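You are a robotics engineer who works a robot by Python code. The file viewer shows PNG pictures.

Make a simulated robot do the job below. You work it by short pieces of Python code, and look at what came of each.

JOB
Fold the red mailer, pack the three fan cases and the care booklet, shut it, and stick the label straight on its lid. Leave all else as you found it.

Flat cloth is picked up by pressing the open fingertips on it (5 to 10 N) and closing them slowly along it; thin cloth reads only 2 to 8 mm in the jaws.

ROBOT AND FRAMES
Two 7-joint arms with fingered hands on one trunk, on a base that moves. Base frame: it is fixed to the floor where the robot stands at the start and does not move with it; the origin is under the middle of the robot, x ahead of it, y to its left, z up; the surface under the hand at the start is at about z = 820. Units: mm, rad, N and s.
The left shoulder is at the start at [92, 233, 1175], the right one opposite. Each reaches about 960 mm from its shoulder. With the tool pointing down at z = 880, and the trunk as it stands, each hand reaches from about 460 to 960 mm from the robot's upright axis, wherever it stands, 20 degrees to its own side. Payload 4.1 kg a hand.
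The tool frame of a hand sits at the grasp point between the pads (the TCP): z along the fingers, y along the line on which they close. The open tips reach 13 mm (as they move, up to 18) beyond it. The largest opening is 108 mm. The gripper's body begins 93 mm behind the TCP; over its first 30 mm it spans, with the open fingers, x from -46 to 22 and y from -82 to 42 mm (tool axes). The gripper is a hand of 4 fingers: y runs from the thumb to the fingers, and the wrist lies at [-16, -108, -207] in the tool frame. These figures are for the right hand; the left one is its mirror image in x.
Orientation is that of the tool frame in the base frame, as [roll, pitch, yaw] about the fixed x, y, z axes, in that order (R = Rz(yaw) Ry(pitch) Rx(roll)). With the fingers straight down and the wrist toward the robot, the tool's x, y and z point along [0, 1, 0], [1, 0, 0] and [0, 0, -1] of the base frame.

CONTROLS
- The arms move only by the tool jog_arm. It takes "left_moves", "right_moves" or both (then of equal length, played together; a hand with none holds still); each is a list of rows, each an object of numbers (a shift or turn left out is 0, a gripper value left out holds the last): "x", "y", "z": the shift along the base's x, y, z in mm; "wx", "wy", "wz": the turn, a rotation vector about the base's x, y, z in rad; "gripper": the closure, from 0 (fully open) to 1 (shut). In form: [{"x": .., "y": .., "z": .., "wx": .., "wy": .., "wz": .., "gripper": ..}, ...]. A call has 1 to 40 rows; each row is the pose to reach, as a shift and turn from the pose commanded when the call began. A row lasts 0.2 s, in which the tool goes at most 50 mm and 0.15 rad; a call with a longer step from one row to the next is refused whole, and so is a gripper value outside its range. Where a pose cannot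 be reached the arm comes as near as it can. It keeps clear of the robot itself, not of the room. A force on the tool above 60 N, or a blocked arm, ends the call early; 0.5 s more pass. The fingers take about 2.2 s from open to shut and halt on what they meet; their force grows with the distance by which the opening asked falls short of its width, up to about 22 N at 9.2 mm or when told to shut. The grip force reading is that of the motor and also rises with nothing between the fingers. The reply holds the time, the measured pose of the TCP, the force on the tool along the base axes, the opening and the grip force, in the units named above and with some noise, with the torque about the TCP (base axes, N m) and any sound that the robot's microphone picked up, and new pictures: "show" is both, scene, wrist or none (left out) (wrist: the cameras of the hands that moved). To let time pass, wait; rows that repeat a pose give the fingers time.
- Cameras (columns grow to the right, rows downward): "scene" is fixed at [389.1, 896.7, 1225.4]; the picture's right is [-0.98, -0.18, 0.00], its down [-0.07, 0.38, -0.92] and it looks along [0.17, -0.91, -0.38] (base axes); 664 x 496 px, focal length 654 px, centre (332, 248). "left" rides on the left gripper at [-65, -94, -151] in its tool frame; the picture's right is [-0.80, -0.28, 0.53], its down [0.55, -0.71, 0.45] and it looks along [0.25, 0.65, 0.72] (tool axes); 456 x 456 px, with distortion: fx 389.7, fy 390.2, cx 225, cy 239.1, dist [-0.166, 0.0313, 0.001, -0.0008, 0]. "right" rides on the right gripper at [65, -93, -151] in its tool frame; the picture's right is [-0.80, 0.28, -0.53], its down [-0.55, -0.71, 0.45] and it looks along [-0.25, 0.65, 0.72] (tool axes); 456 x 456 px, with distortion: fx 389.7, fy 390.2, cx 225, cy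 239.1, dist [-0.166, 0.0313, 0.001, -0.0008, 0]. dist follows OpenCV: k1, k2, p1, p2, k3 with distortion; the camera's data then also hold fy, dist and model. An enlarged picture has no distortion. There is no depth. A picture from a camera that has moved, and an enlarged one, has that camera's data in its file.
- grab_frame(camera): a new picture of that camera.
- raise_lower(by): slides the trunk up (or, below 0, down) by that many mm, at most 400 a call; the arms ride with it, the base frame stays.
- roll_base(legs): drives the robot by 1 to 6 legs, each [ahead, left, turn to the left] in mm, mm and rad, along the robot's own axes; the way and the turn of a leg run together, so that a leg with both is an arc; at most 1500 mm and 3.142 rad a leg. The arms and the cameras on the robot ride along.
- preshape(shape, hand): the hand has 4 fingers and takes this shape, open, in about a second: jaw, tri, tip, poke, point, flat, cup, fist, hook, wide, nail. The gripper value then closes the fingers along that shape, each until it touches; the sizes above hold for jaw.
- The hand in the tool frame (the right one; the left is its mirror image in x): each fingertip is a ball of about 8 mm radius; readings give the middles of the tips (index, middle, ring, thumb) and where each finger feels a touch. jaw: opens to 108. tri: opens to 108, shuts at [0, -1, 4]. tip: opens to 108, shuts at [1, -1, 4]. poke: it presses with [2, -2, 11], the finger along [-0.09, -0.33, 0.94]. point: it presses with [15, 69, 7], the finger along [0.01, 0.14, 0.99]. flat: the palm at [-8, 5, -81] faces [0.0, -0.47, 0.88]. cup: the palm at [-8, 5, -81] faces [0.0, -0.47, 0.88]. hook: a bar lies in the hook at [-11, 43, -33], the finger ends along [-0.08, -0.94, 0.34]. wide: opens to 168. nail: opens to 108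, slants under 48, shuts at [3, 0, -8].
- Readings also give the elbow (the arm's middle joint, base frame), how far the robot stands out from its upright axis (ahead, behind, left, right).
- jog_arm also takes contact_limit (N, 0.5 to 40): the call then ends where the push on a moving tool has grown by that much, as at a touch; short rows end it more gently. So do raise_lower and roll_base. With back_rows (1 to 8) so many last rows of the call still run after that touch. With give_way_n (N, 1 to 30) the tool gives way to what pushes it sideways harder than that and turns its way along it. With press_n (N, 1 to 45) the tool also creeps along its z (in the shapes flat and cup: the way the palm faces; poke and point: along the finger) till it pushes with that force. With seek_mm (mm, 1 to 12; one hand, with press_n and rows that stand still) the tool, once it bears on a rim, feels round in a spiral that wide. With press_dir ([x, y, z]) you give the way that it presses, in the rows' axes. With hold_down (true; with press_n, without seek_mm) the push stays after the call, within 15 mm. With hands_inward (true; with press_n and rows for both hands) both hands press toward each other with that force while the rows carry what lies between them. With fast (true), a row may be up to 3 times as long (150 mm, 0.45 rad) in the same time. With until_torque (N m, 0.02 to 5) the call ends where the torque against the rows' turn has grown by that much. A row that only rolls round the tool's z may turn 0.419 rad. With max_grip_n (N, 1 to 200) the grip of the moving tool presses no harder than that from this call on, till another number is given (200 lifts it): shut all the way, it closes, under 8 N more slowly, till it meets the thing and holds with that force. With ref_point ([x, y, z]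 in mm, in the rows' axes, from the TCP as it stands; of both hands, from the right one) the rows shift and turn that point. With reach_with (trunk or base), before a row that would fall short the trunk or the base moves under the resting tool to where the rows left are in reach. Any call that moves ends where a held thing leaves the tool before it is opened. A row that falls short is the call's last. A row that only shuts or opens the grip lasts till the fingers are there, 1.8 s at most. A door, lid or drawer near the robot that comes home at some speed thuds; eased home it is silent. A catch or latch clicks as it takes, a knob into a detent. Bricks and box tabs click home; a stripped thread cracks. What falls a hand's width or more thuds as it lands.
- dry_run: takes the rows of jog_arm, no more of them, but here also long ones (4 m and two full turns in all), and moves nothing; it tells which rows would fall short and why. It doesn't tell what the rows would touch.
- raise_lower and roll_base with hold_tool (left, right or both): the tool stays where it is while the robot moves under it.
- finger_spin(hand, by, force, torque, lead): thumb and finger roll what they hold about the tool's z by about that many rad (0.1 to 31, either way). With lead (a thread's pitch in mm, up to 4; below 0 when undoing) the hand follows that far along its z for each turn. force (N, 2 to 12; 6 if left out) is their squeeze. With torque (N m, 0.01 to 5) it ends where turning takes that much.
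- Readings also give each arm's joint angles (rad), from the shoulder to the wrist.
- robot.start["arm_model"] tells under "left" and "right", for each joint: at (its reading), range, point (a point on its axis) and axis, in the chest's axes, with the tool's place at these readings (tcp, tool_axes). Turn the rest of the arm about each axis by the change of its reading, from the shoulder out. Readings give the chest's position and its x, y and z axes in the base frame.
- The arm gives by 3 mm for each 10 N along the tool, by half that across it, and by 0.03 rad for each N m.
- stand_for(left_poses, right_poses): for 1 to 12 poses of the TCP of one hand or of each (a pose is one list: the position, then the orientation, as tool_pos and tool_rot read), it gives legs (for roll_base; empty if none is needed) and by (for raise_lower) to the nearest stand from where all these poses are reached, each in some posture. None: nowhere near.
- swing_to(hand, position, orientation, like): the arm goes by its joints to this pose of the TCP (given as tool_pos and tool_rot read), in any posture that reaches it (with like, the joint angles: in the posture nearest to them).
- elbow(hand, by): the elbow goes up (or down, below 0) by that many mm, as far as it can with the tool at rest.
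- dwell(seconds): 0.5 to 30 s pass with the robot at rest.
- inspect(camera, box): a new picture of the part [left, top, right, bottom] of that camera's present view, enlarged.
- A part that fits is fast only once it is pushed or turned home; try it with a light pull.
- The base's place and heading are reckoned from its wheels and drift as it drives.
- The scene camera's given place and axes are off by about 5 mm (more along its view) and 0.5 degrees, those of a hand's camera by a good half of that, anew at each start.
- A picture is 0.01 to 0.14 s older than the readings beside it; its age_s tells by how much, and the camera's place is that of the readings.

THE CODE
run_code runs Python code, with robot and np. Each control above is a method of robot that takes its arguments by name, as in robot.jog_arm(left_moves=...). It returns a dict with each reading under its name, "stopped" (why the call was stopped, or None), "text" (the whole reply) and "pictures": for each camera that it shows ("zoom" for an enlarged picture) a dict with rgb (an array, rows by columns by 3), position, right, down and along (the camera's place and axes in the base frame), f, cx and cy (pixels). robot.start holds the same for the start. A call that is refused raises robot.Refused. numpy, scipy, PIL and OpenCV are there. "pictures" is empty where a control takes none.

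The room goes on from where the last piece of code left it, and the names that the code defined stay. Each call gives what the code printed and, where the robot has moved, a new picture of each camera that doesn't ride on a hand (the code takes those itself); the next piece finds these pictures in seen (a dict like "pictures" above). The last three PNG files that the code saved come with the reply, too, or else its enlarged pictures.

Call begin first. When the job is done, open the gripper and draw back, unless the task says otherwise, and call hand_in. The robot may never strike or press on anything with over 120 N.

Request:
begin()

```text
The code runs in /workdir/runs/start0.
clock: 0.0
left_tool_pos: [582.4, 9.2, 1045.9]
left_tool_rot: [-3.14, -0.001, 1.571]
left_wrist_force: [-0.2, 0.0, 0.1]
left_torque: [-0.02, -0.01, -0.06]
left_finger_gap: 107.6
left_finger_force: 0.1
left_shape: jaw
left_fingertips: [[-9.0, 61.3, 3.3], [9.7, 62.0, 3.9], [28.6, 61.8, 0.4], [8.3, -61.1, 2.0]]
left_joint angles: [1.571, 0.731, -1.073, 1.836, -2.035, 1.644, -1.773]
left_elbow: [451.5, 358.3, 1228.4]
right_tool_pos: [453.7, -475.4, 1046.6]
right_tool_rot: [-3.14, -0.003, 1.57]
right_wrist_force: [0.3, -0.5, 0.9]
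right_torque: [0.04, -0.02, 0.01]
right_finger_gap: 107.7
right_finger_force: 0.1
right_shape: jaw
right_fingertips: [[8.1, 60.9, 3.5], [-9.9, 62.2, 4.1], [-28.2, 62.0, -0.5], [-7.6, -60.8, 2.9]]
right_joint angles: [0.089, 2.562, -0.757, 2.293, 0.382, 0.056, 1.864]
right_elbow: [72.2, -464.9, 1465.1]
trunk travel left (down, up): [-661.0, 279.0]
robot x, y, heading: [-1.2, -0.1, 0.003]
stands out: [663.0, 289.0, 422.0, 567.0]
chest position: [4.0, -1.2, 1153.3]
chest axes: [[1.0, 0.0, -0.0033], [0.0, 1.0, 0.0013], [0.0033, -0.0013, 1.0]]
at 0 s; pictures: scene
```

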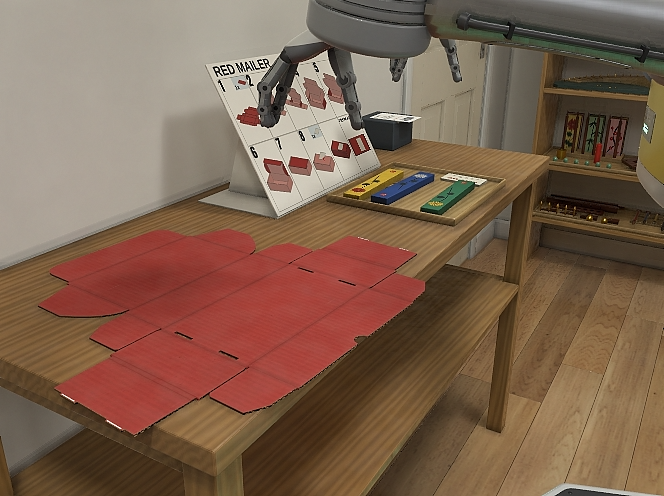

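```python
import numpy as np, cv2
from PIL import Image
print(robot.start.keys())
print(robot.start['arm_model'])
def save(p,name): Image.fromarray(p['rgb']).save(name)
r=robot.inspect(camera='scene',box=[195,45,395,225]); save(r['pictures']['zoom'],'a.png')
print({k:v for k,v in r['pictures']['zoom'].items() if k!='rgb'}, r['pictures']['zoom']['rgb'].shape)
r=robot.grab_frame(camera='left'); save(r['pictures']['left'],'b.png')
print({k:v for k,v in r['pictures']['left'].items() if k!='rgb'})
r=robot.grab_frame(camera='right'); save(r['pictures']['right'],'c.png')
print(r['text'])
```

```text
dict_keys(['stopped', 'text', 'clock', 'left_tool_pos', 'left_tool_rot', 'left_wrist_force', 'left_torque', 'left_finger_gap', 'left_finger_force', 'left_shape', 'left_fingertips', 'left_joint angles', 'left_elbow', 'right_tool_pos', 'right_tool_rot', 'right_wrist_force', 'right_torque', 'right_finger_gap', 'right_finger_force', 'right_shape', 'right_fingertips', 'right_joint angles', 'right_elbow', 'trunk travel left (down, up)', 'robot x, y, heading', 'stands out', 'chest position', 'chest axes', 'pictures', 'arm_model'])
{'left': {'at': [1.56992, 0.73147, -1.07303, 1.83661, -2.03523, 1.64393, -1.77378], 'range': [[-1.15192, 2.96706], [-0.40143, 2.56563], [-2.56563, 2.56563], [0.03491, 2.51327], [-2.86234, 2.86234], [-2.00713, 2.00713], [-3.00197, 3.00197]], 'point': [[66.2, 167.2, 0.3], [87.9, 234.4, 21.0], [192.2, 280.3, 35.4], [447.1, 359.0, 76.0], [490.0, 260.6, 100.9], [465.2, 28.1, 103.0], [498.6, 28.1, 59.2]], 'axis': [[0.001, -0.9557, -0.2943], [-0.0023, -0.2943, 0.9557], [-0.9079, -0.4, -0.1253], [0.2021, -0.1559, -0.9669], [-0.1158, 0.9765, -0.1817], [0.7789, 0.2028, 0.5935], [-0.6063, 0.0012, 0.7953]], 'slides': [False, False, False, False, False, False, False], 'tcp':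 [574.6, 11.6, -103.3], 'tool_axes': [[-0.0001, 1.0, -0.0017], [1.0, 0.0001, 0.0056], [0.0056, -0.0017, -1.0]]}, 'right': {'at': [0.08901, 2.56214, -0.75765, 2.29354, 0.38223, 0.0562, 1.86471], 'range': [[-1.15192, 2.96706], [-0.40143, 2.56563], [-2.56563, 2.56563], [0.03491, 2.51327], [-2.86234, 2.86234], [-2.00713, 2.00713], [-3.00197, 3.00197]], 'point': [[66.2, -164.1, 0.7], [68.1, -237.7, 0.9], [61.3, -300.6, 96.8], [69.7, -464.7, 310.8], [149.7, -495.1, 241.3], [338.1, -488.5, 103.0], [371.4, -488.5, 59.3]], 'axis': [[-0.001, -0.9549, 0.2968], [-0.9958, -0.0264, -0.0882], [-0.0594, -0.5472, 0.8349], [0.6332, 0.6259, 0.4553], [0.6181, -0.0548, -0.7842], [0.7613, 0.2905, 0.5797], [0.6061, -0.0011, -0.7954]], 'slides': [False, False, False, False, False, False, False], 'tcp': [447.4, -472.5, -103.4], 'tool_axes': [[0.0, 1.0, -0.0015], [1.0, 0.0, 0.0054], [0.0054, -0.0015, -1.0]]}}
{'position': array([ 389.1,  896.7, 1225.4]), 'right': array([-0.9831, -0.1833,  0.    ]), 'down': array([-0.07  ,  0.3752, -0.9243]), 'along': array([ 0.1694, -0.9086, -0.3817]), 'f': 1801.3, 'cx': 434.0, 'cy': 559.4, 'age_s': 0.108} (496, 664, 3)
{'position': array([ 487.3,  -57.2, 1197. ]), 'right': array([-0.2827, -0.7976, -0.5329]), 'down': array([-0.7062,  0.549 , -0.4471]), 'along': array([ 0.6491,  0.25  , -0.7184]), 'f': 389.7, 'cx': 225.0, 'cy': 239.1, 'fy': 390.2, 'dist': array([-0.166 ,  0.0313,  0.001 , -0.0008,  0.    ]), 'model': 'radial', 'age_s': 0.026}
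taken
at 0 s; pictures: a.png, b.png, c.png
```

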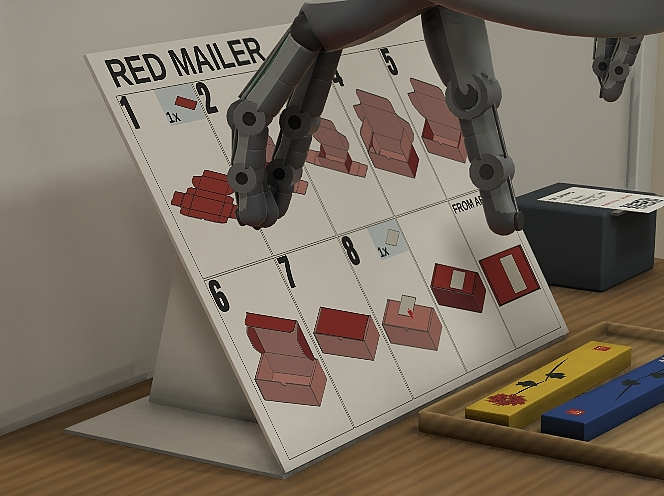

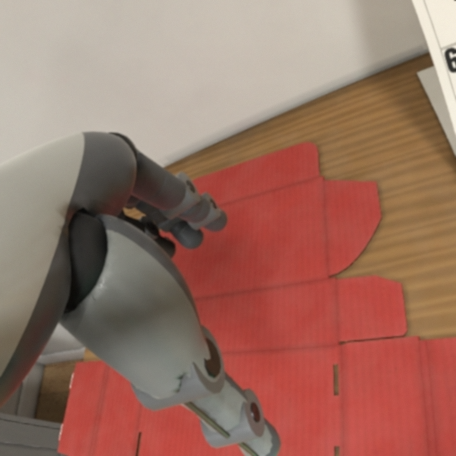

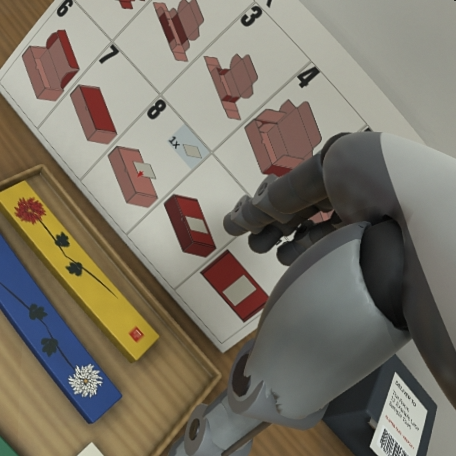

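```python
from scipy.spatial.transform import Rotation as Rot
import time, math
np.set_printoptions(precision=1,suppress=True)
def RM(rpy): return Rot.from_euler('xyz',rpy).as_matrix()
def RPY(R): return Rot.from_matrix(R).as_euler('xyz')
def ray(p,u,v):
    if p.get('dist') is not None:
        K=np.array([[p['f'],0,p['cx']],[0,p['fy'],p['cy']],[0,0,1.]])
        x,y=cv2.undistortPointsIter(np.array([[[u,v]]],float),K,np.array(p['dist']),None,None,(3,50,1e-8))[0,0]
    else:
        x=(u-p['cx'])/p['f']; y=(v-p['cy'])/p.get('fy',p['f'])
    d=np.array(p['along'])+x*np.array(p['right'])+y*np.array(p['down'])
    return np.array(p['position'],float), d/np.linalg.norm(d)
def hit(p,u,v,z=820,axis=2):
    o,d=ray(p,u,v); return o+d*(z-o[axis])/d[axis]
def proj(p,P):
    P=np.atleast_2d(np.array(P,float))-p['position']
    c=np.stack([P@p['right'],P@p['down'],P@p['along']],1)
    x=c[:,0]/c[:,2]; y=c[:,1]/c[:,2]
    if p.get('dist') is not None:
        k1,k2,p1,p2,k3=p['dist']; r2=x*x+y*y; s=1+k1*r2+k2*r2*r2+k3*r2**3
        x,y=x*s+2*p1*x*y+p2*(r2+2*x*x), y*s+p1*(r2+2*y*y)+2*p2*x*y
    return np.stack([x*p['f']+p['cx'],y*p.get('fy',p['f'])+p['cy']],1)
def tri(obs):
    A=np.zeros((3,3));b=np.zeros(3)
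    for p,u,v in obs:
        o,d=ray(p,u,v); M=np.eye(3)-np.outer(d,d); A+=M;b+=M@o
    X=np.linalg.solve(A,b)
    return X,[float(np.linalg.norm(np.cross(X-ray(p,u,v)[0],ray(p,u,v)[1]))) for p,u,v in obs]
def zoom(cam,box,name):
    r=robot.inspect(camera=cam,box=list(box)); p=r['pictures']['zoom']; save(p,name); return p
def grab(cam,name=None,scale=2):
    r=robot.grab_frame(camera=cam); p=r['pictures'][cam]
    if name:
        im=Image.fromarray(p['rgb']); im.resize((im.width*scale,im.height*scale),Image.BICUBIC).save(name)
    return p
S0=robot.start['pictures']['scene']
for n,uv in dict(a=(55,387),b=(134,435),c=(243,413),d=(425,281),e=(416,253),f=(352,235),g=(50,273),h=(160,230),i=(38,305),slot1=(184,336),slot2=(228,355),slot3=(305,269),slot4=(347,283),tabcorner=(213,455),tabfar=(549,157)).items():
    print(n,hit(S0,*uv))
zoom('right',[0,0,330,330],'a.png')
z1=zoom('scene',[20,200,260,450],'b.png')
z2=zoom('scene',[220,200,440,365],'c.png')
```

```text
a [789.5 370.1 820. ]
b [669.7 428.8 820. ]
c [577.3 376.6 820. ]
d [413.7  30.  820. ]
e [433.5 -72.3 820. ]
f [ 546.1 -131.7  820. ]
g [963.4 104.3 820. ]
h [878.4 -94.1 820. ]
i [920.  200.9 820. ]
slot1 [695.5 242.6 820. ]
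slot2 [628.2 274.5 820. ]
slot3 [593.8  20.7 820. ]
slot4 [523.6  57.4 820. ]
tabcorner [585.2 442.  820. ]
tabfar [ 153.3 -740.2  820. ]
at 0 s; pictures: a.png, b.png, c.png
```

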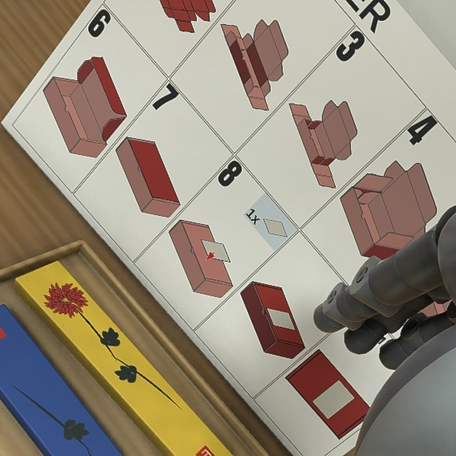

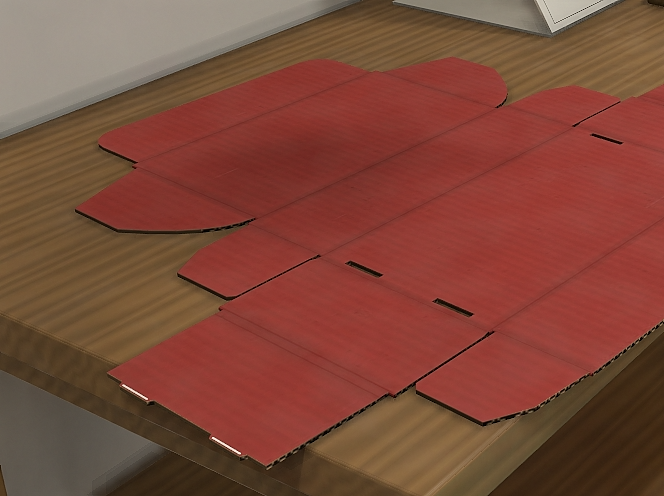

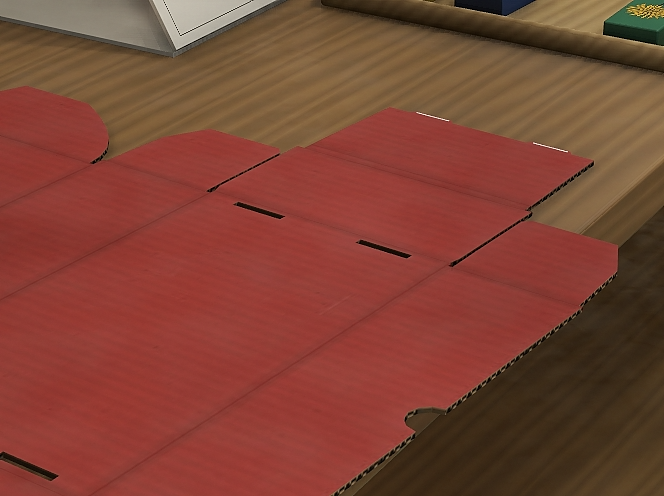

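```python
ST={'r':robot.start}
def upd(r):
    if 'left_tool_pos' in r: ST['r']=r
    return r
def pos(h): return np.array(ST['r'][h+'_tool_pos'],float)
def rot(h): return RM(ST['r'][h+'_tool_rot'])
def rep(r=None,hs=('left','right')):
    r=r or ST['r']
    for h in hs:
        if h+'_tool_pos' in r:
            print(h,'p',r[h+'_tool_pos'],'rpy',r[h+'_tool_rot'],'F',r[h+'_wrist_force'],'gap',r[h+'_finger_gap'],'gf',r[h+'_finger_force'],'elb',r[h+'_elbow'])
    if r.get('stopped'): print('STOPPED',r['stopped'])
    ex=[l for l in r['text'].split('\n') if not l.startswith(('left_','right_','clock','trunk travel','robot x','stands out','chest '))]
    print('t',r.get('clock'),ex)
def mkrow(d,w,g=None):
    o=dict(x=float(d[0]),y=float(d[1]),z=float(d[2]),wx=float(w[0]),wy=float(w[1]),wz=float(w[2]))
    if g is not None: o['gripper']=float(g)
    return o
def rows_to(h,P,R=None,g=None,step=40,astep=0.12,n=None):
    p0=pos(h);R0=rot(h)
    d=np.array(P,float)-p0 if P is not None else np.zeros(3)
    w=Rot.from_matrix(R@R0.T).as_rotvec() if R is not None else np.zeros(3)
    if n is None: n=max(1,int(np.ceil(max(np.linalg.norm(d)/step,np.linalg.norm(w)/astep))))
    return [mkrow(d*(i+1)/n,w*(i+1)/n,g) for i in range(n)]
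def go(h,P=None,R=None,g=None,step=40,astep=0.12,**kw):
    return upd(robot.jog_arm(**{h+'_moves':rows_to(h,P,R,g,step,astep)},**kw))
def Rz(a): return Rot.from_euler('z',a,degrees=True).as_matrix()
def Ry(a): return Rot.from_euler('y',a,degrees=True).as_matrix()
def Rx(a): return Rot.from_euler('x',a,degrees=True).as_matrix()
RD=np.array([[0,1,0],[1,0,0],[0,0,-1.]]).T
r=go('right',[420,-520,1120],Rz(-10)@Ry(-8)@RD); print(r['text'])
p=grab('right','a.png')
```

```text
clock: 1.8
left_tool_pos: [582.3, 8.9, 1046.1]
left_tool_rot: [-3.14, -0.001, 1.571]
left_wrist_force: [0.3, -0.3, -0.4]
left_torque: [-0.01, -0.03, -0.01]
left_finger_gap: 107.6
left_finger_force: 0.1
left_shape: jaw
left_fingertips: [[-9.0, 61.3, 3.3], [9.7, 62.0, 3.9], [28.6, 61.8, 0.4], [8.3, -61.1, 2.0]]
left_joint angles: [1.569, 0.73, -1.073, 1.834, -2.035, 1.642, -1.775]
left_elbow: [451.5, 358.3, 1228.4]
right_tool_pos: [418.2, -520.5, 1122.2]
right_tool_rot: [3.006, -0.001, 1.393]
right_wrist_force: [0.4, 0.4, 0.7]
right_torque: [0.0, 0.0, 0.01]
right_finger_gap: 107.7
right_finger_force: 0.0
right_shape: jaw
right_fingertips: [[8.1, 60.9, 3.5], [-9.9, 62.2, 4.1], [-28.2, 62.0, -0.5], [-7.6, -60.8, 2.9]]
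right_joint angles: [0.583, 2.569, -1.023, 2.121, -0.703, 0.314, 2.953]
right_elbow: [-26.5, -475.1, 1436.1]
right joints allow a turn about the tool's z of: [0.0, -2.618]
trunk travel left (down, up): [-661.0, 279.0]
robot x, y, heading: [-1.2, -0.1, 0.003]
stands out: [663.0, 289.0, 421.0, 625.0]
chest position: [3.0, -1.8, 1154.8]
chest axes: [[1.0, -0.0001, -0.0028], [0.0001, 1.0, 0.0014], [0.0028, -0.0014, 1.0]]
at 2 s; pictures: scene, a.png
```

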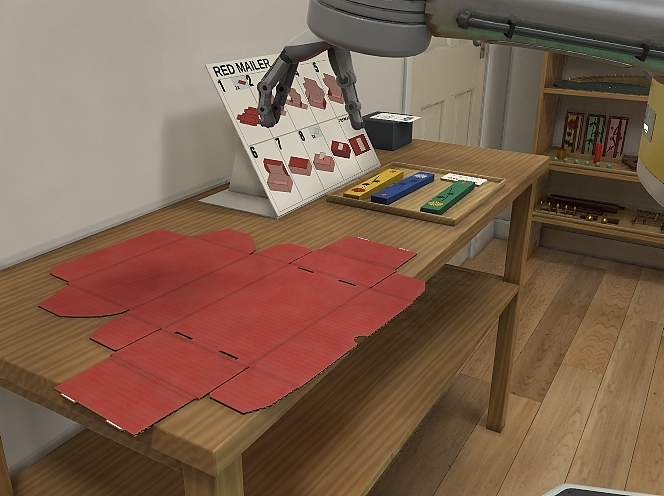

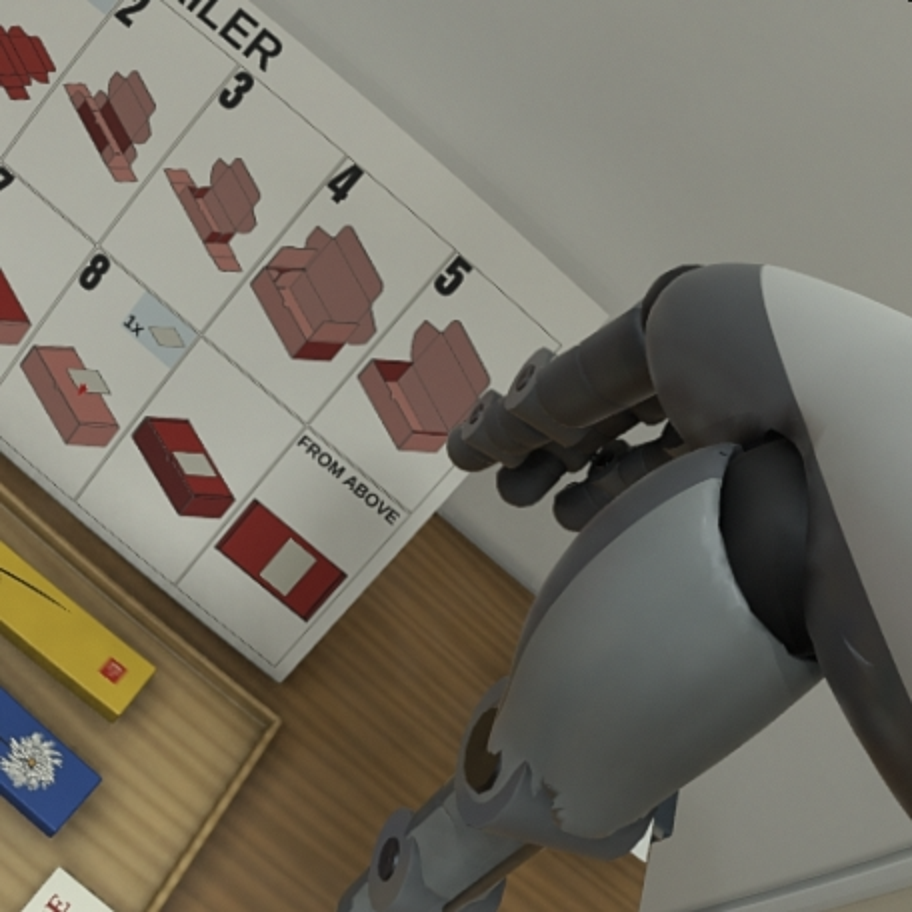

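```python
pa=zoom('right',[80,180,230,330],'a.png')
r=go('right',[430,-400,1120],Rz(0)@Ry(-8)@RD); rep(hs=['right'])
pb=grab('right','b.png')
pc=zoom('right',[40,20,280,260],'c.png')
```

```text
right p [428.0, -471.1, 1119.2] rpy [3.001, -0.004, 1.48] F [0.5, 0.1, 0.3] gap 107.7 gf 0.0 elb [-17.8, -474.1, 1444.7]
t 3.2 ['right hand out of reach, approached as far as the arm can: row 2 (row 2: joint 2, 7 at its end (1 is at the shoulder); short by 12.0 mm and 0.017 rad)', "right joints allow a turn about the tool's z of: [0.0, -6.283]"]
at 3 s; pictures: scene, a.png, b.png, c.png
```

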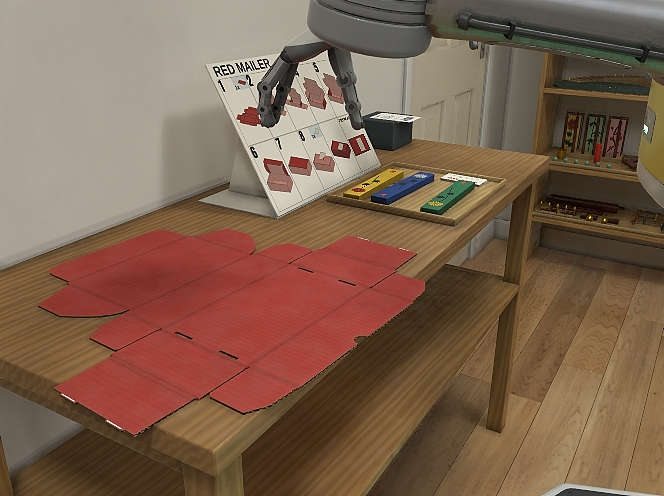

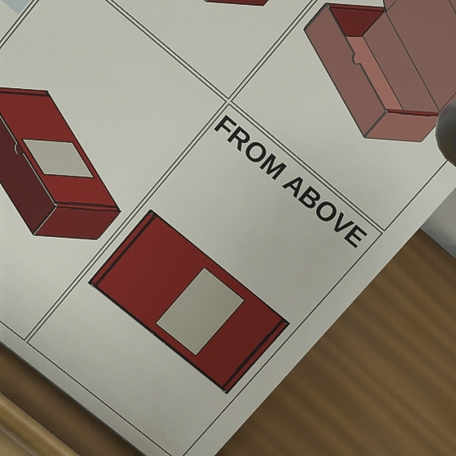

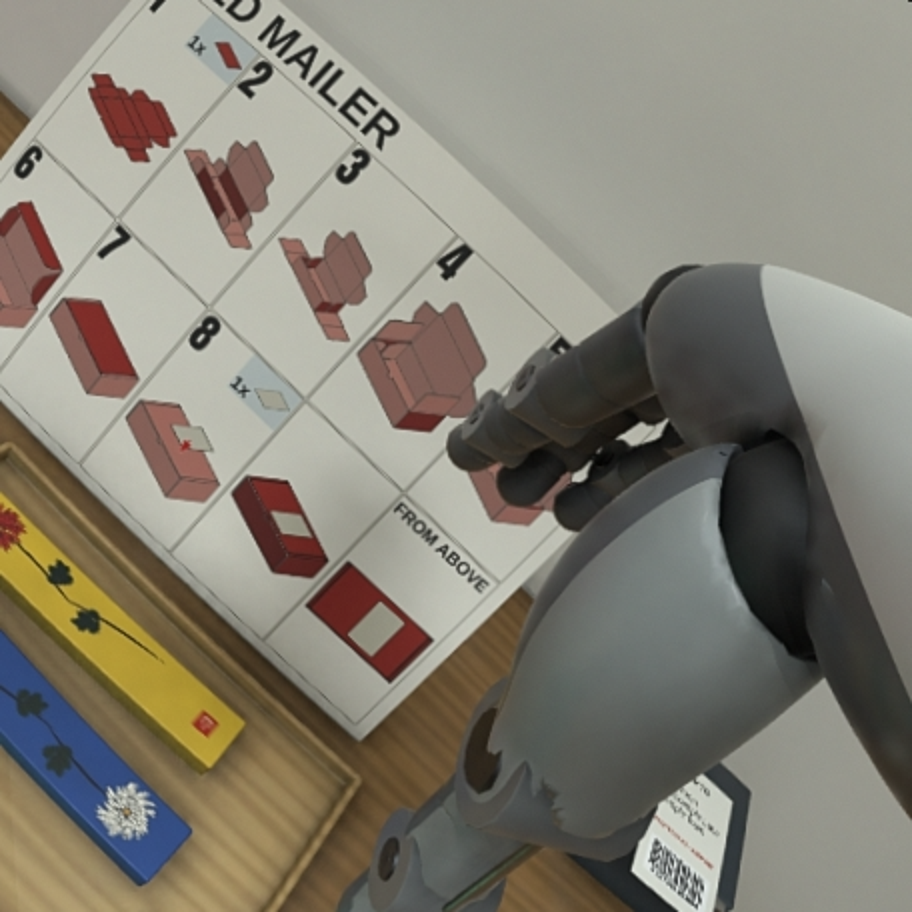

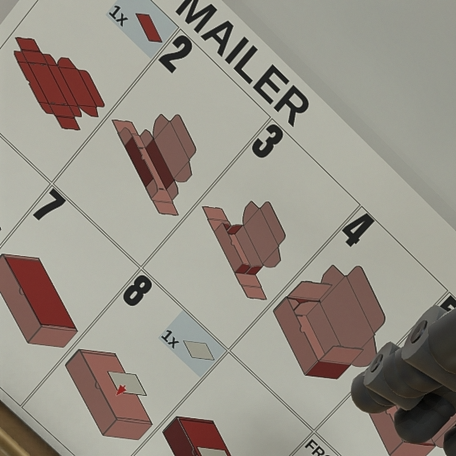

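```python
def zr(cam,c,half,ang):
    p=robot.inspect(camera=cam,box=[c[0]-half,c[1]-half,c[0]+half,c[1]+half])['pictures']['zoom']
    return np.array(Image.fromarray(p['rgb']).rotate(ang,Image.BICUBIC))
ims=[zr('right',c,42,42) for c in [(66,58),(116,96),(162,142),(210,184),(42,140),(48,172),(88,222),(142,262)]]
Image.fromarray(np.vstack([np.hstack(ims[:2]),np.hstack(ims[2:4])])).save('a.png')
Image.fromarray(np.vstack([np.hstack(ims[4:6]),np.hstack(ims[6:8])])).save('b.png')
zoom('right',[285,366,385,456],'c.png');
```

```text
at 3 s; pictures: a.png, b.png, c.png
```

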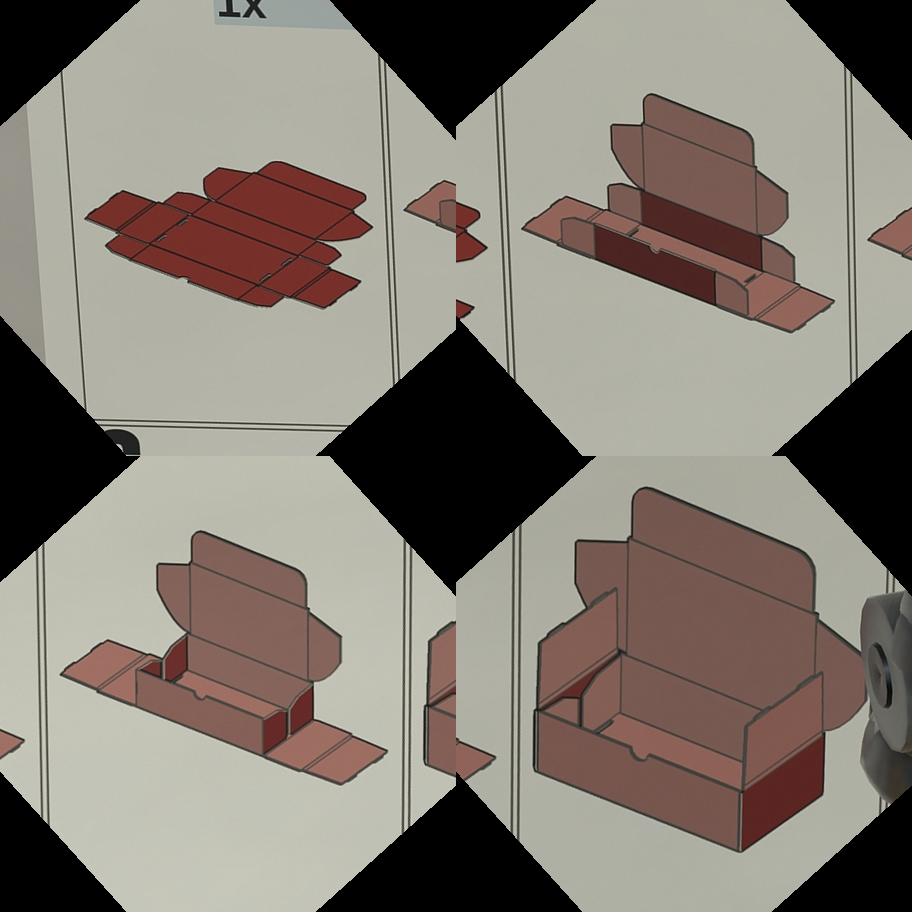

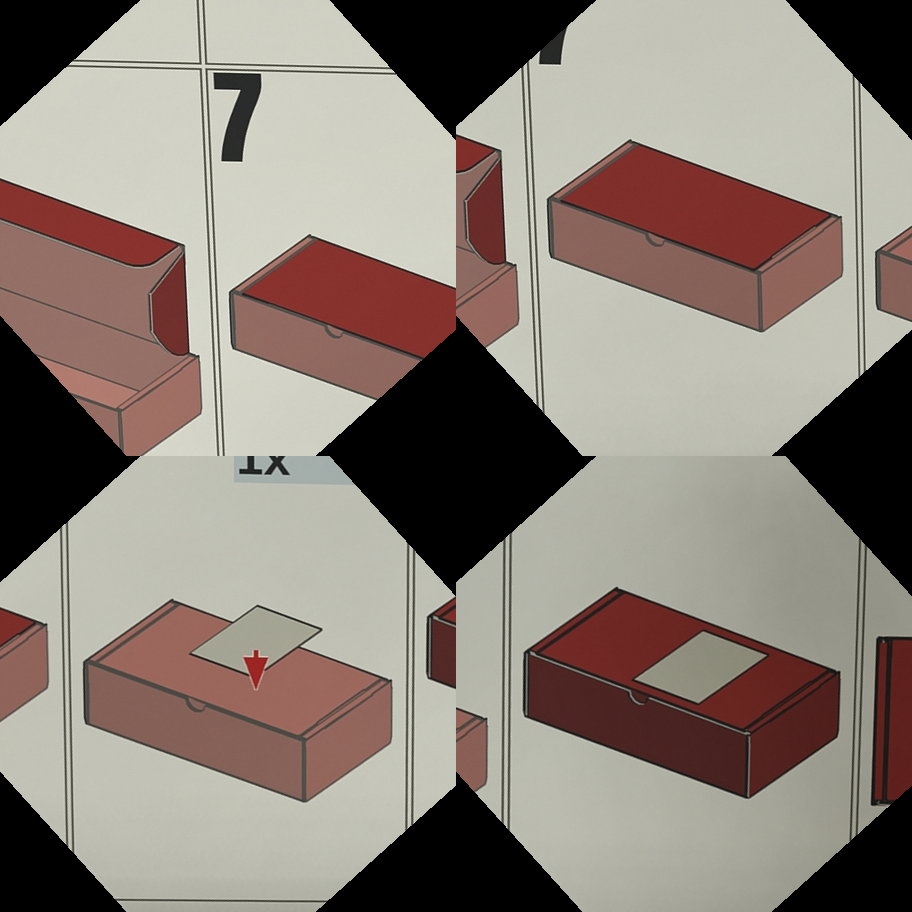

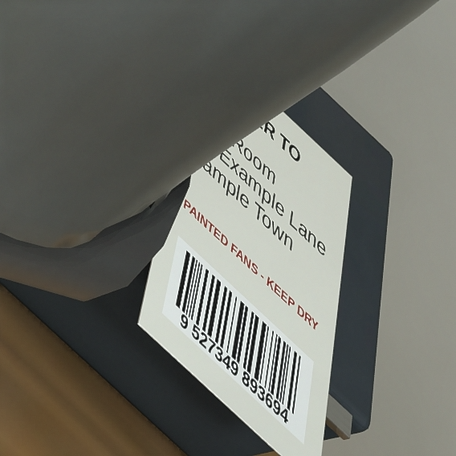

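```python
views=[]
r=go('left',[560,200,1120],Rz(-25)@RD); rep(hs=['left'])
views.append(grab('left','a.png'))
r=go('left',[580,420,1120],Rz(-25)@Ry(15)@RD); rep(hs=['left'])
views.append(grab('left','b.png'))
r=go('left',[480,560,1120],Rz(70)@Ry(15)@RD); rep(hs=['left'])
pfl=grab('left','c.png')
```

```text
left p [558.5, 200.5, 1122.5] rpy [-3.14, 0.001, 1.137] F [-1.0, 0.3, -0.3] gap 107.6 gf 0.1 elb [310.6, 539.7, 1237.9]
t 5.6 ["left joints allow a turn about the tool's z of: [0.175, -6.109]"]
left p [568.6, 329.9, 1119.6] rpy [-2.991, 0.003, 1.132] F [-0.3, 0.0, 0.2] gap 108.1 gf 0.0 elb [271.2, 571.0, 1213.5]
t 6.8 ['left hand out of reach, approached as far as the arm can: row 4 (row 4: joint 7 at its end (1 is at the shoulder); short by 18.0 mm and 0.017 rad)', "left joints allow a turn about the tool's z of: [0.0, -3.142]"]
left p [481.4, 559.5, 1118.6] rpy [-2.879, 0.001, 2.798] F [0.1, -0.1, 0.8] gap 108.1 gf 0.1 elb [132.4, 599.4, 1274.4]
t 10.8 ["left joints allow a turn about the tool's z of: [0.873, -0.349]"]
at 11 s; pictures: scene, a.png, b.png, c.png
```

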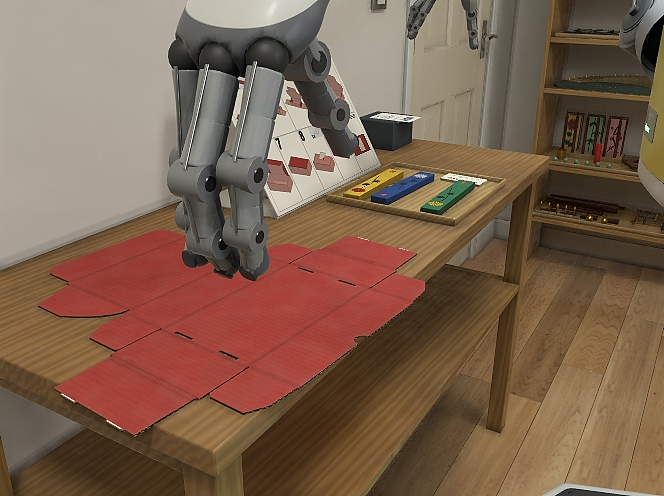

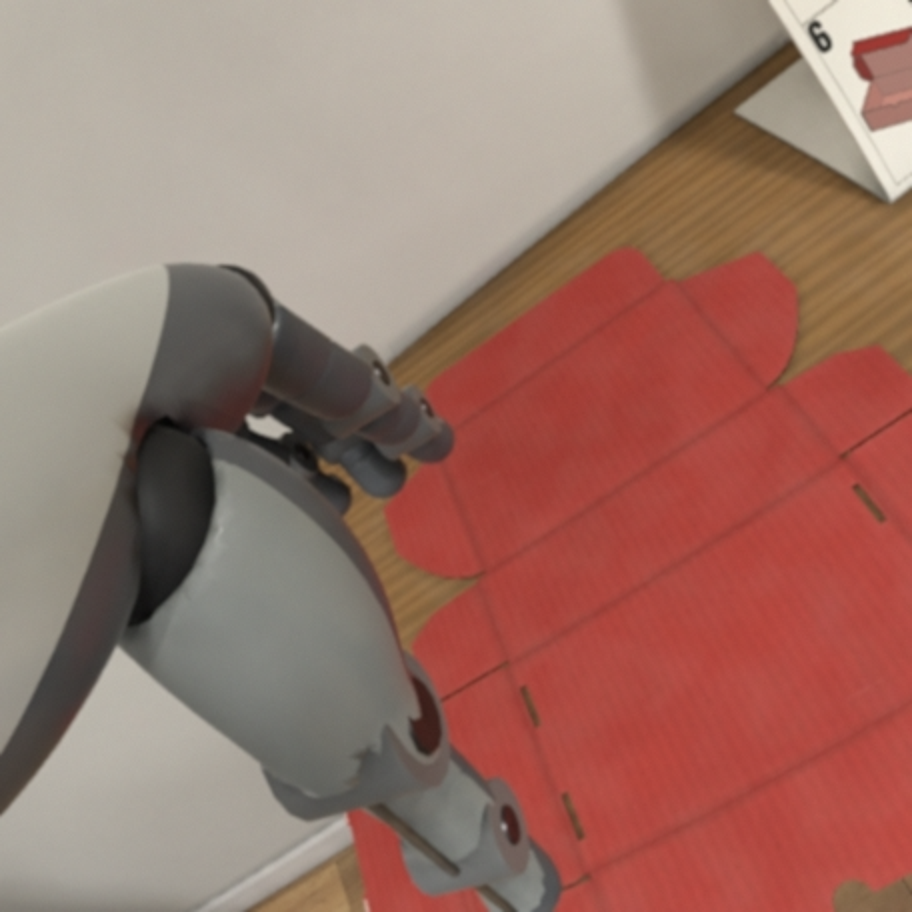

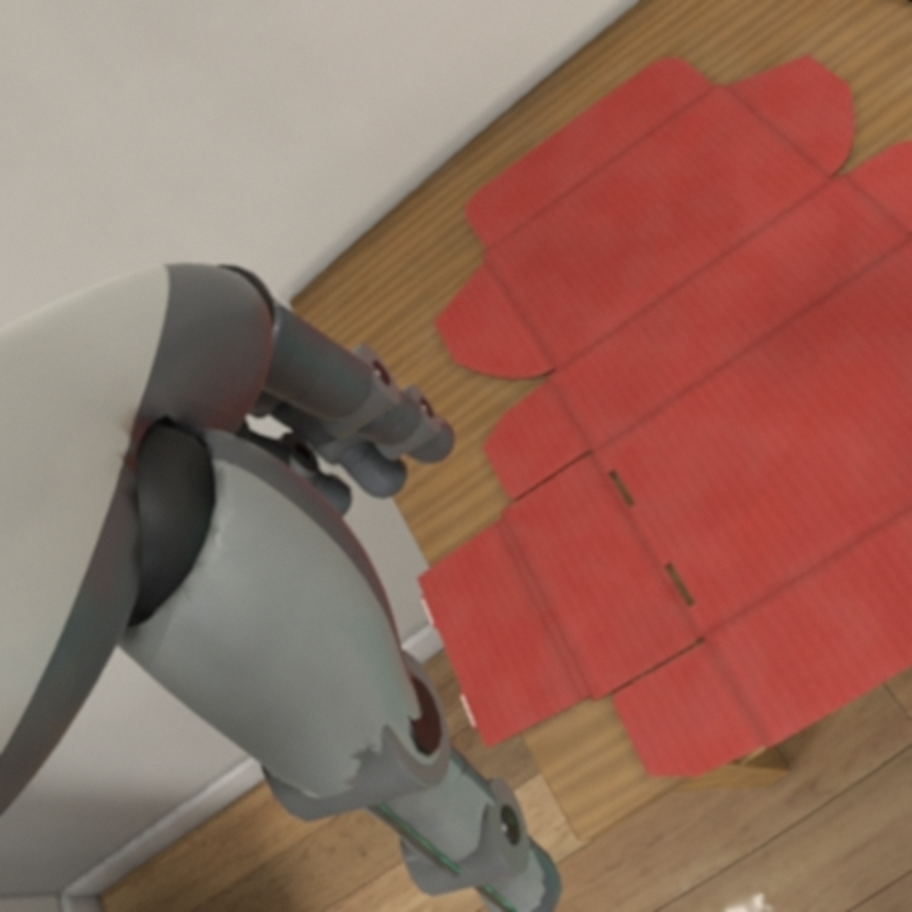

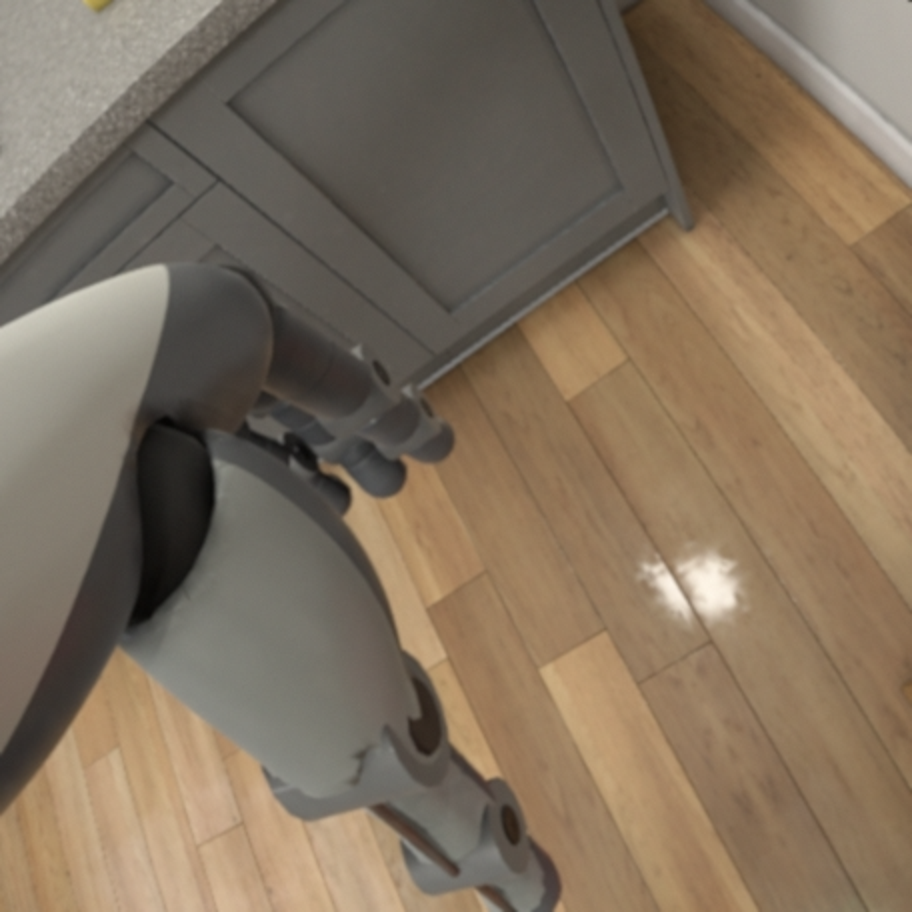

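```python
for uv in [(690,230),(665,210),(420,390)]: print('cab',hit(pfl,uv[0]/2,uv[1]/2,0))
print('top',hit(pfl,0,115,900),hit(pfl,130,0,900))
v0,v1=views
print(tri([(v0,530/2,705/2),(v1,622/2,488/2),(S0,184,336)]))
print(tri([(v0,573/2,816/2),(v1,679/2,584/2),(S0,228,355)]))
print(tri([(v0,869/2,503/2),(S0,305,269)]))
print(tri([(v0,759/2,252/2),(v1,809/2,56/2)]))
def ortho(p,org,ang,ur,vr,z,s=2.0):
    # picture: up = +v (away), left = +u
    a=np.radians(ang); V=np.array([np.cos(a),np.sin(a),0]);U=np.array([-np.sin(a),np.cos(a),0])
    us=np.arange(ur[1],ur[0],-1/s); vs=np.arange(vr[1],vr[0],-1/s)
    uu,vv=np.meshgrid(us,vs)
    P=np.array([org[0],org[1],z])+uu.reshape(-1,1)*U+vv.reshape(-1,1)*V
    q=proj(p,P).astype(np.float32)
    c=(P-p['position'])@p['along']; 
    rr=np.hypot((P-p['position'])@p['right'],(P-p['position'])@p['down'])/np.maximum(c,1e-3)
    q[(c<=0)|(rr>1.3)]=-100
    im=cv2.remap(p['rgb'],q[:,0].reshape(uu.shape),q[:,1].reshape(uu.shape),cv2.INTER_CUBIC)
    return im
def grid(im,ur,vr,s=2.0,d=50):
    im=im.copy()
    for u in range(int(np.ceil(ur[0]/d))*d,int(ur[1])+1,d):
        x=int(round((ur[1]-u)*s)); 
        ov=im.copy(); cv2.line(ov,(x,0),(x,im.shape[0]),(0,255,255),1); im=cv2.addWeighted(ov,.3,im,.7,0); cv2.putText(im,str(u),(x+2,12),0,.4,(255,255,0),1)
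    for v in range(int(np.ceil(vr[0]/d))*d,int(vr[1])+1,d):
        y=int(round((vr[1]-v)*s)); 
        ov=im.copy(); cv2.line(ov,(0,y),(im.shape[1],y),(0,255,255),1); im=cv2.addWeighted(ov,.3,im,.7,0); cv2.putText(im,str(v),(2,y-2),0,.4,(255,255,0),1)
    return im
ur,vr=(-330,330),(-180,420)
for n,p in zip('abc',[v0,v1,S0]):
    Image.fromarray(grid(ortho(p,(610,149),-24.6,ur,vr,823,1.6),ur,vr,1.6)).save(n+'.png')
```

```text
cab [1037.9 1154.4    0. ]
cab [1050.6 1222.7    0. ]
cab [ 490.5 1417.     0. ]
top [ 372.5 1346.7  900. ] [ 709.3 1191.2  900. ]
(array([697.3, 242. , 820.7]), [2.6002227614160325, 1.0087609855507114, 1.86887797919135])
(array([629.3, 274.3, 820.6]), [1.711609333094495, 1.005682424878447, 1.2712773352402376])
(array([594.6,  22.6, 821.2]), [1.207521763644318, 1.2075217636443398])
(array([ 756.4, -111.8,  834.2]), [1.3326764479528987, 1.3326764479529003])
at 11 s; pictures: a.png, b.png, c.png
```

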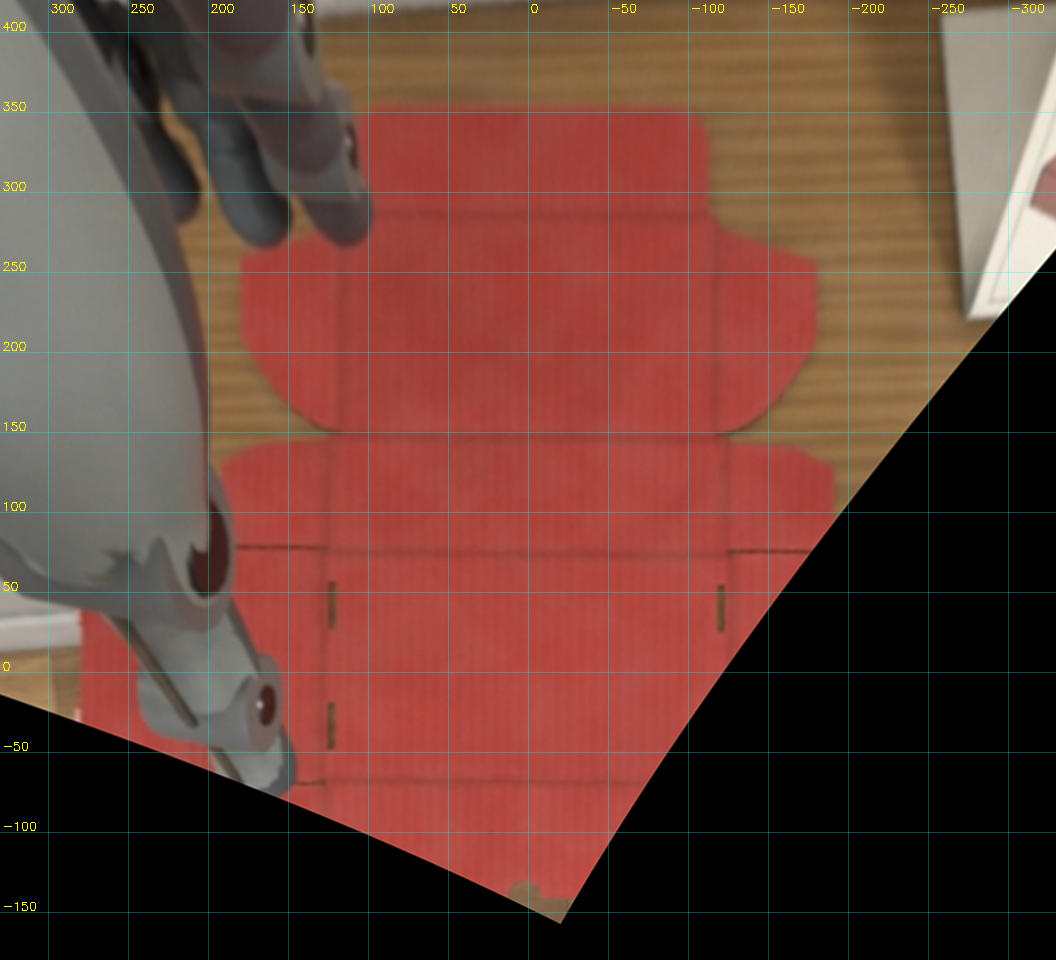

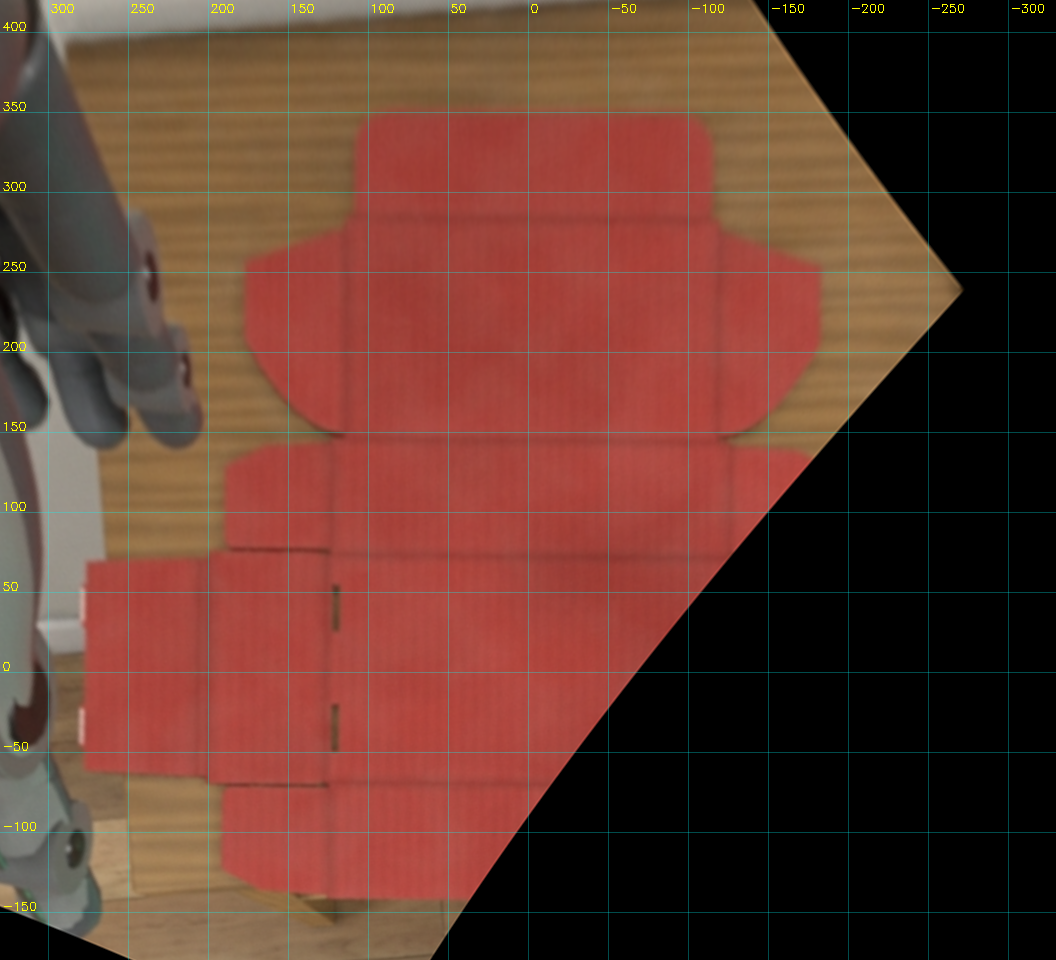

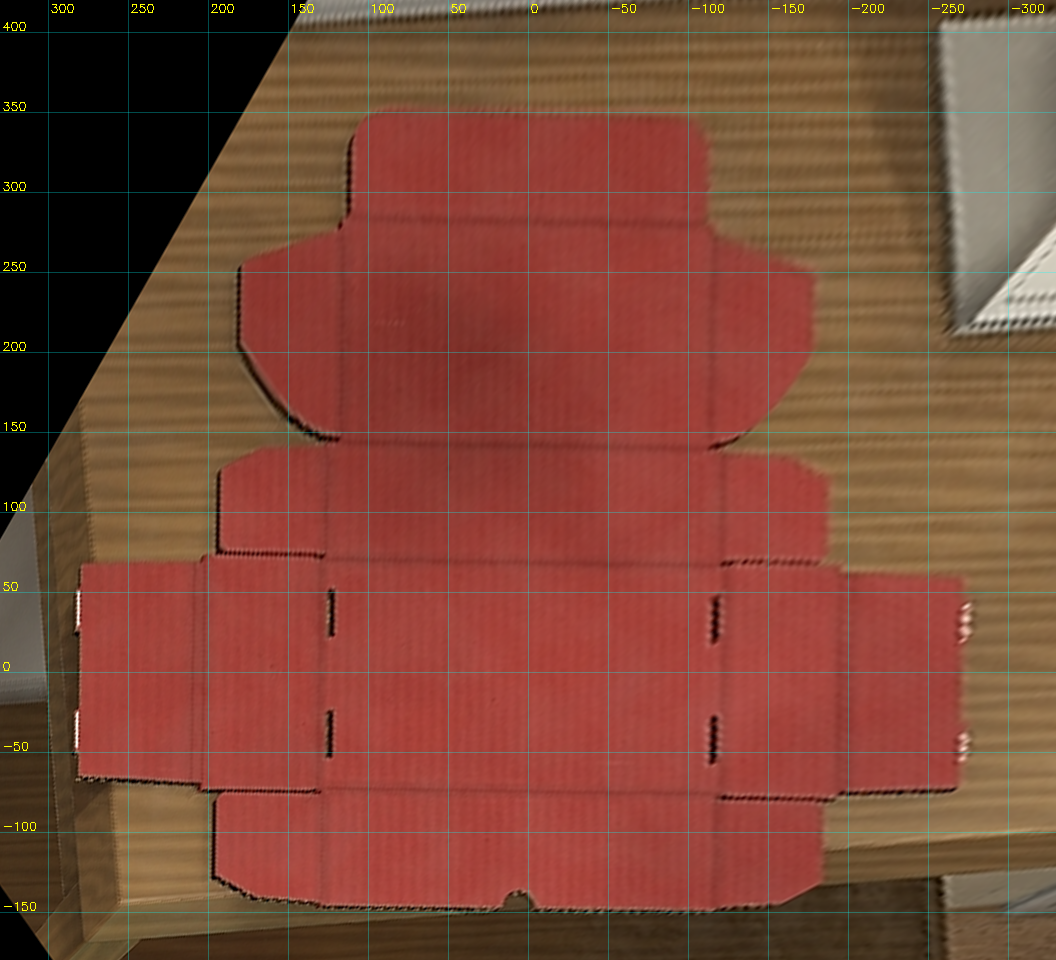

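```python
print(proj(pfl,[[389,897,1225],[389,897,0],[45,451,0],[45,800,0]]), pfl['position'],pfl['along'])
r=go('left',[430,560,1130],Rz(75)@Ry(-20)@RD); rep(hs=['left'])
p=grab('left','a.png'); print(proj(p,[[389,897,1225],[389,897,0]]))
r=go('left',[500,330,960],Rz(5)@RD); rep(hs=['left'])
ims=[];SH={}
for s in ['jaw','poke','point','flat','wide','hook','nail','tip']:
    r=upd(robot.preshape(shape=s,hand='left')); print(s,r['left_fingertips'],r['left_finger_gap'])
    p=robot.inspect(camera='scene',box=[180,0,560,300])['pictures']['zoom']; SH[s]=p
    ims.append(p['rgb'])
Image.fromarray(np.vstack([np.hstack(ims[:2]),np.hstack(ims[2:4])])).save('b.png')
Image.fromarray(np.vstack([np.hstack(ims[4:6]),np.hstack(ims[6:8])])).save('c.png')
```

```text
[[-155.7  114.6]
 [ 288.8  296.1]
 [ 321.2  468.9]
 [ 246.   390.6]] [ 526.3  491.  1289.4] [-0.1  0.5 -0.9]
left p [430.6, 560.5, 1131.0] rpy [2.795, 0.0, 2.874] F [0.8, -0.1, 0.4] gap 108.1 gf 0.1 elb [99.8, 597.0, 1298.1]
t 13.1 ["left joints allow a turn about the tool's z of: [1.222, 0.0]"]
[[ 70.3 141.2]
 [414.9 479.4]]
left p [500.2, 330.0, 960.8] rpy [3.137, -0.006, 1.661] F [-0.5, 0.5, 0.3] gap 108.1 gf 0.0 elb [195.2, 601.7, 1213.8]
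t 15.9 ["left joints allow a turn about the tool's z of: [0.524, -5.411]"]
jaw [[-9.0, 61.3, 3.3], [9.7, 62.0, 3.9], [28.6, 61.8, 0.4], [8.3, -61.1, 2.0]] 108.1
poke [[-2.1, 2.9, 4.0], [9.1, -2.8, -48.2], [26.5, -8.1, -57.0], [-7.1, -1.1, -43.4]] 0.1
point [[-15.3, 68.9, 0.1], [10.9, -7.7, -55.3], [27.1, -10.9, -62.7], [-10.7, 37.4, -29.9]] 0.1
flat [[-12.8, 103.2, -25.6], [12.6, 109.7, -15.7], [35.3, 95.6, -17.1], [-13.6, 51.4, -29.2]] 103.3
wide [[-8.4, 92.0, -19.0], [10.2, 91.8, -19.2], [28.1, 94.9, -23.2], [9.8, -85.9, -14.1]] 161.7
hook [[-9.5, 50.9, -13.1], [11.3, 43.3, -8.9], [31.8, 36.8, -13.6], [-11.2, 43.5, -20.7]] 40.1
nail [[-2.4, 58.8, 4.0], [9.6, -3.4, -47.9], [26.6, -7.4, -57.0], [7.0, -55.5, 3.1]] 99.6
tip [[0.2, 62.0, 2.6], [8.3, -3.9, -50.7], [26.4, -7.6, -60.1], [7.6, -61.0, 2.4]] 99.7
at 26 s; pictures: scene, a.png, b.png, c.png
```

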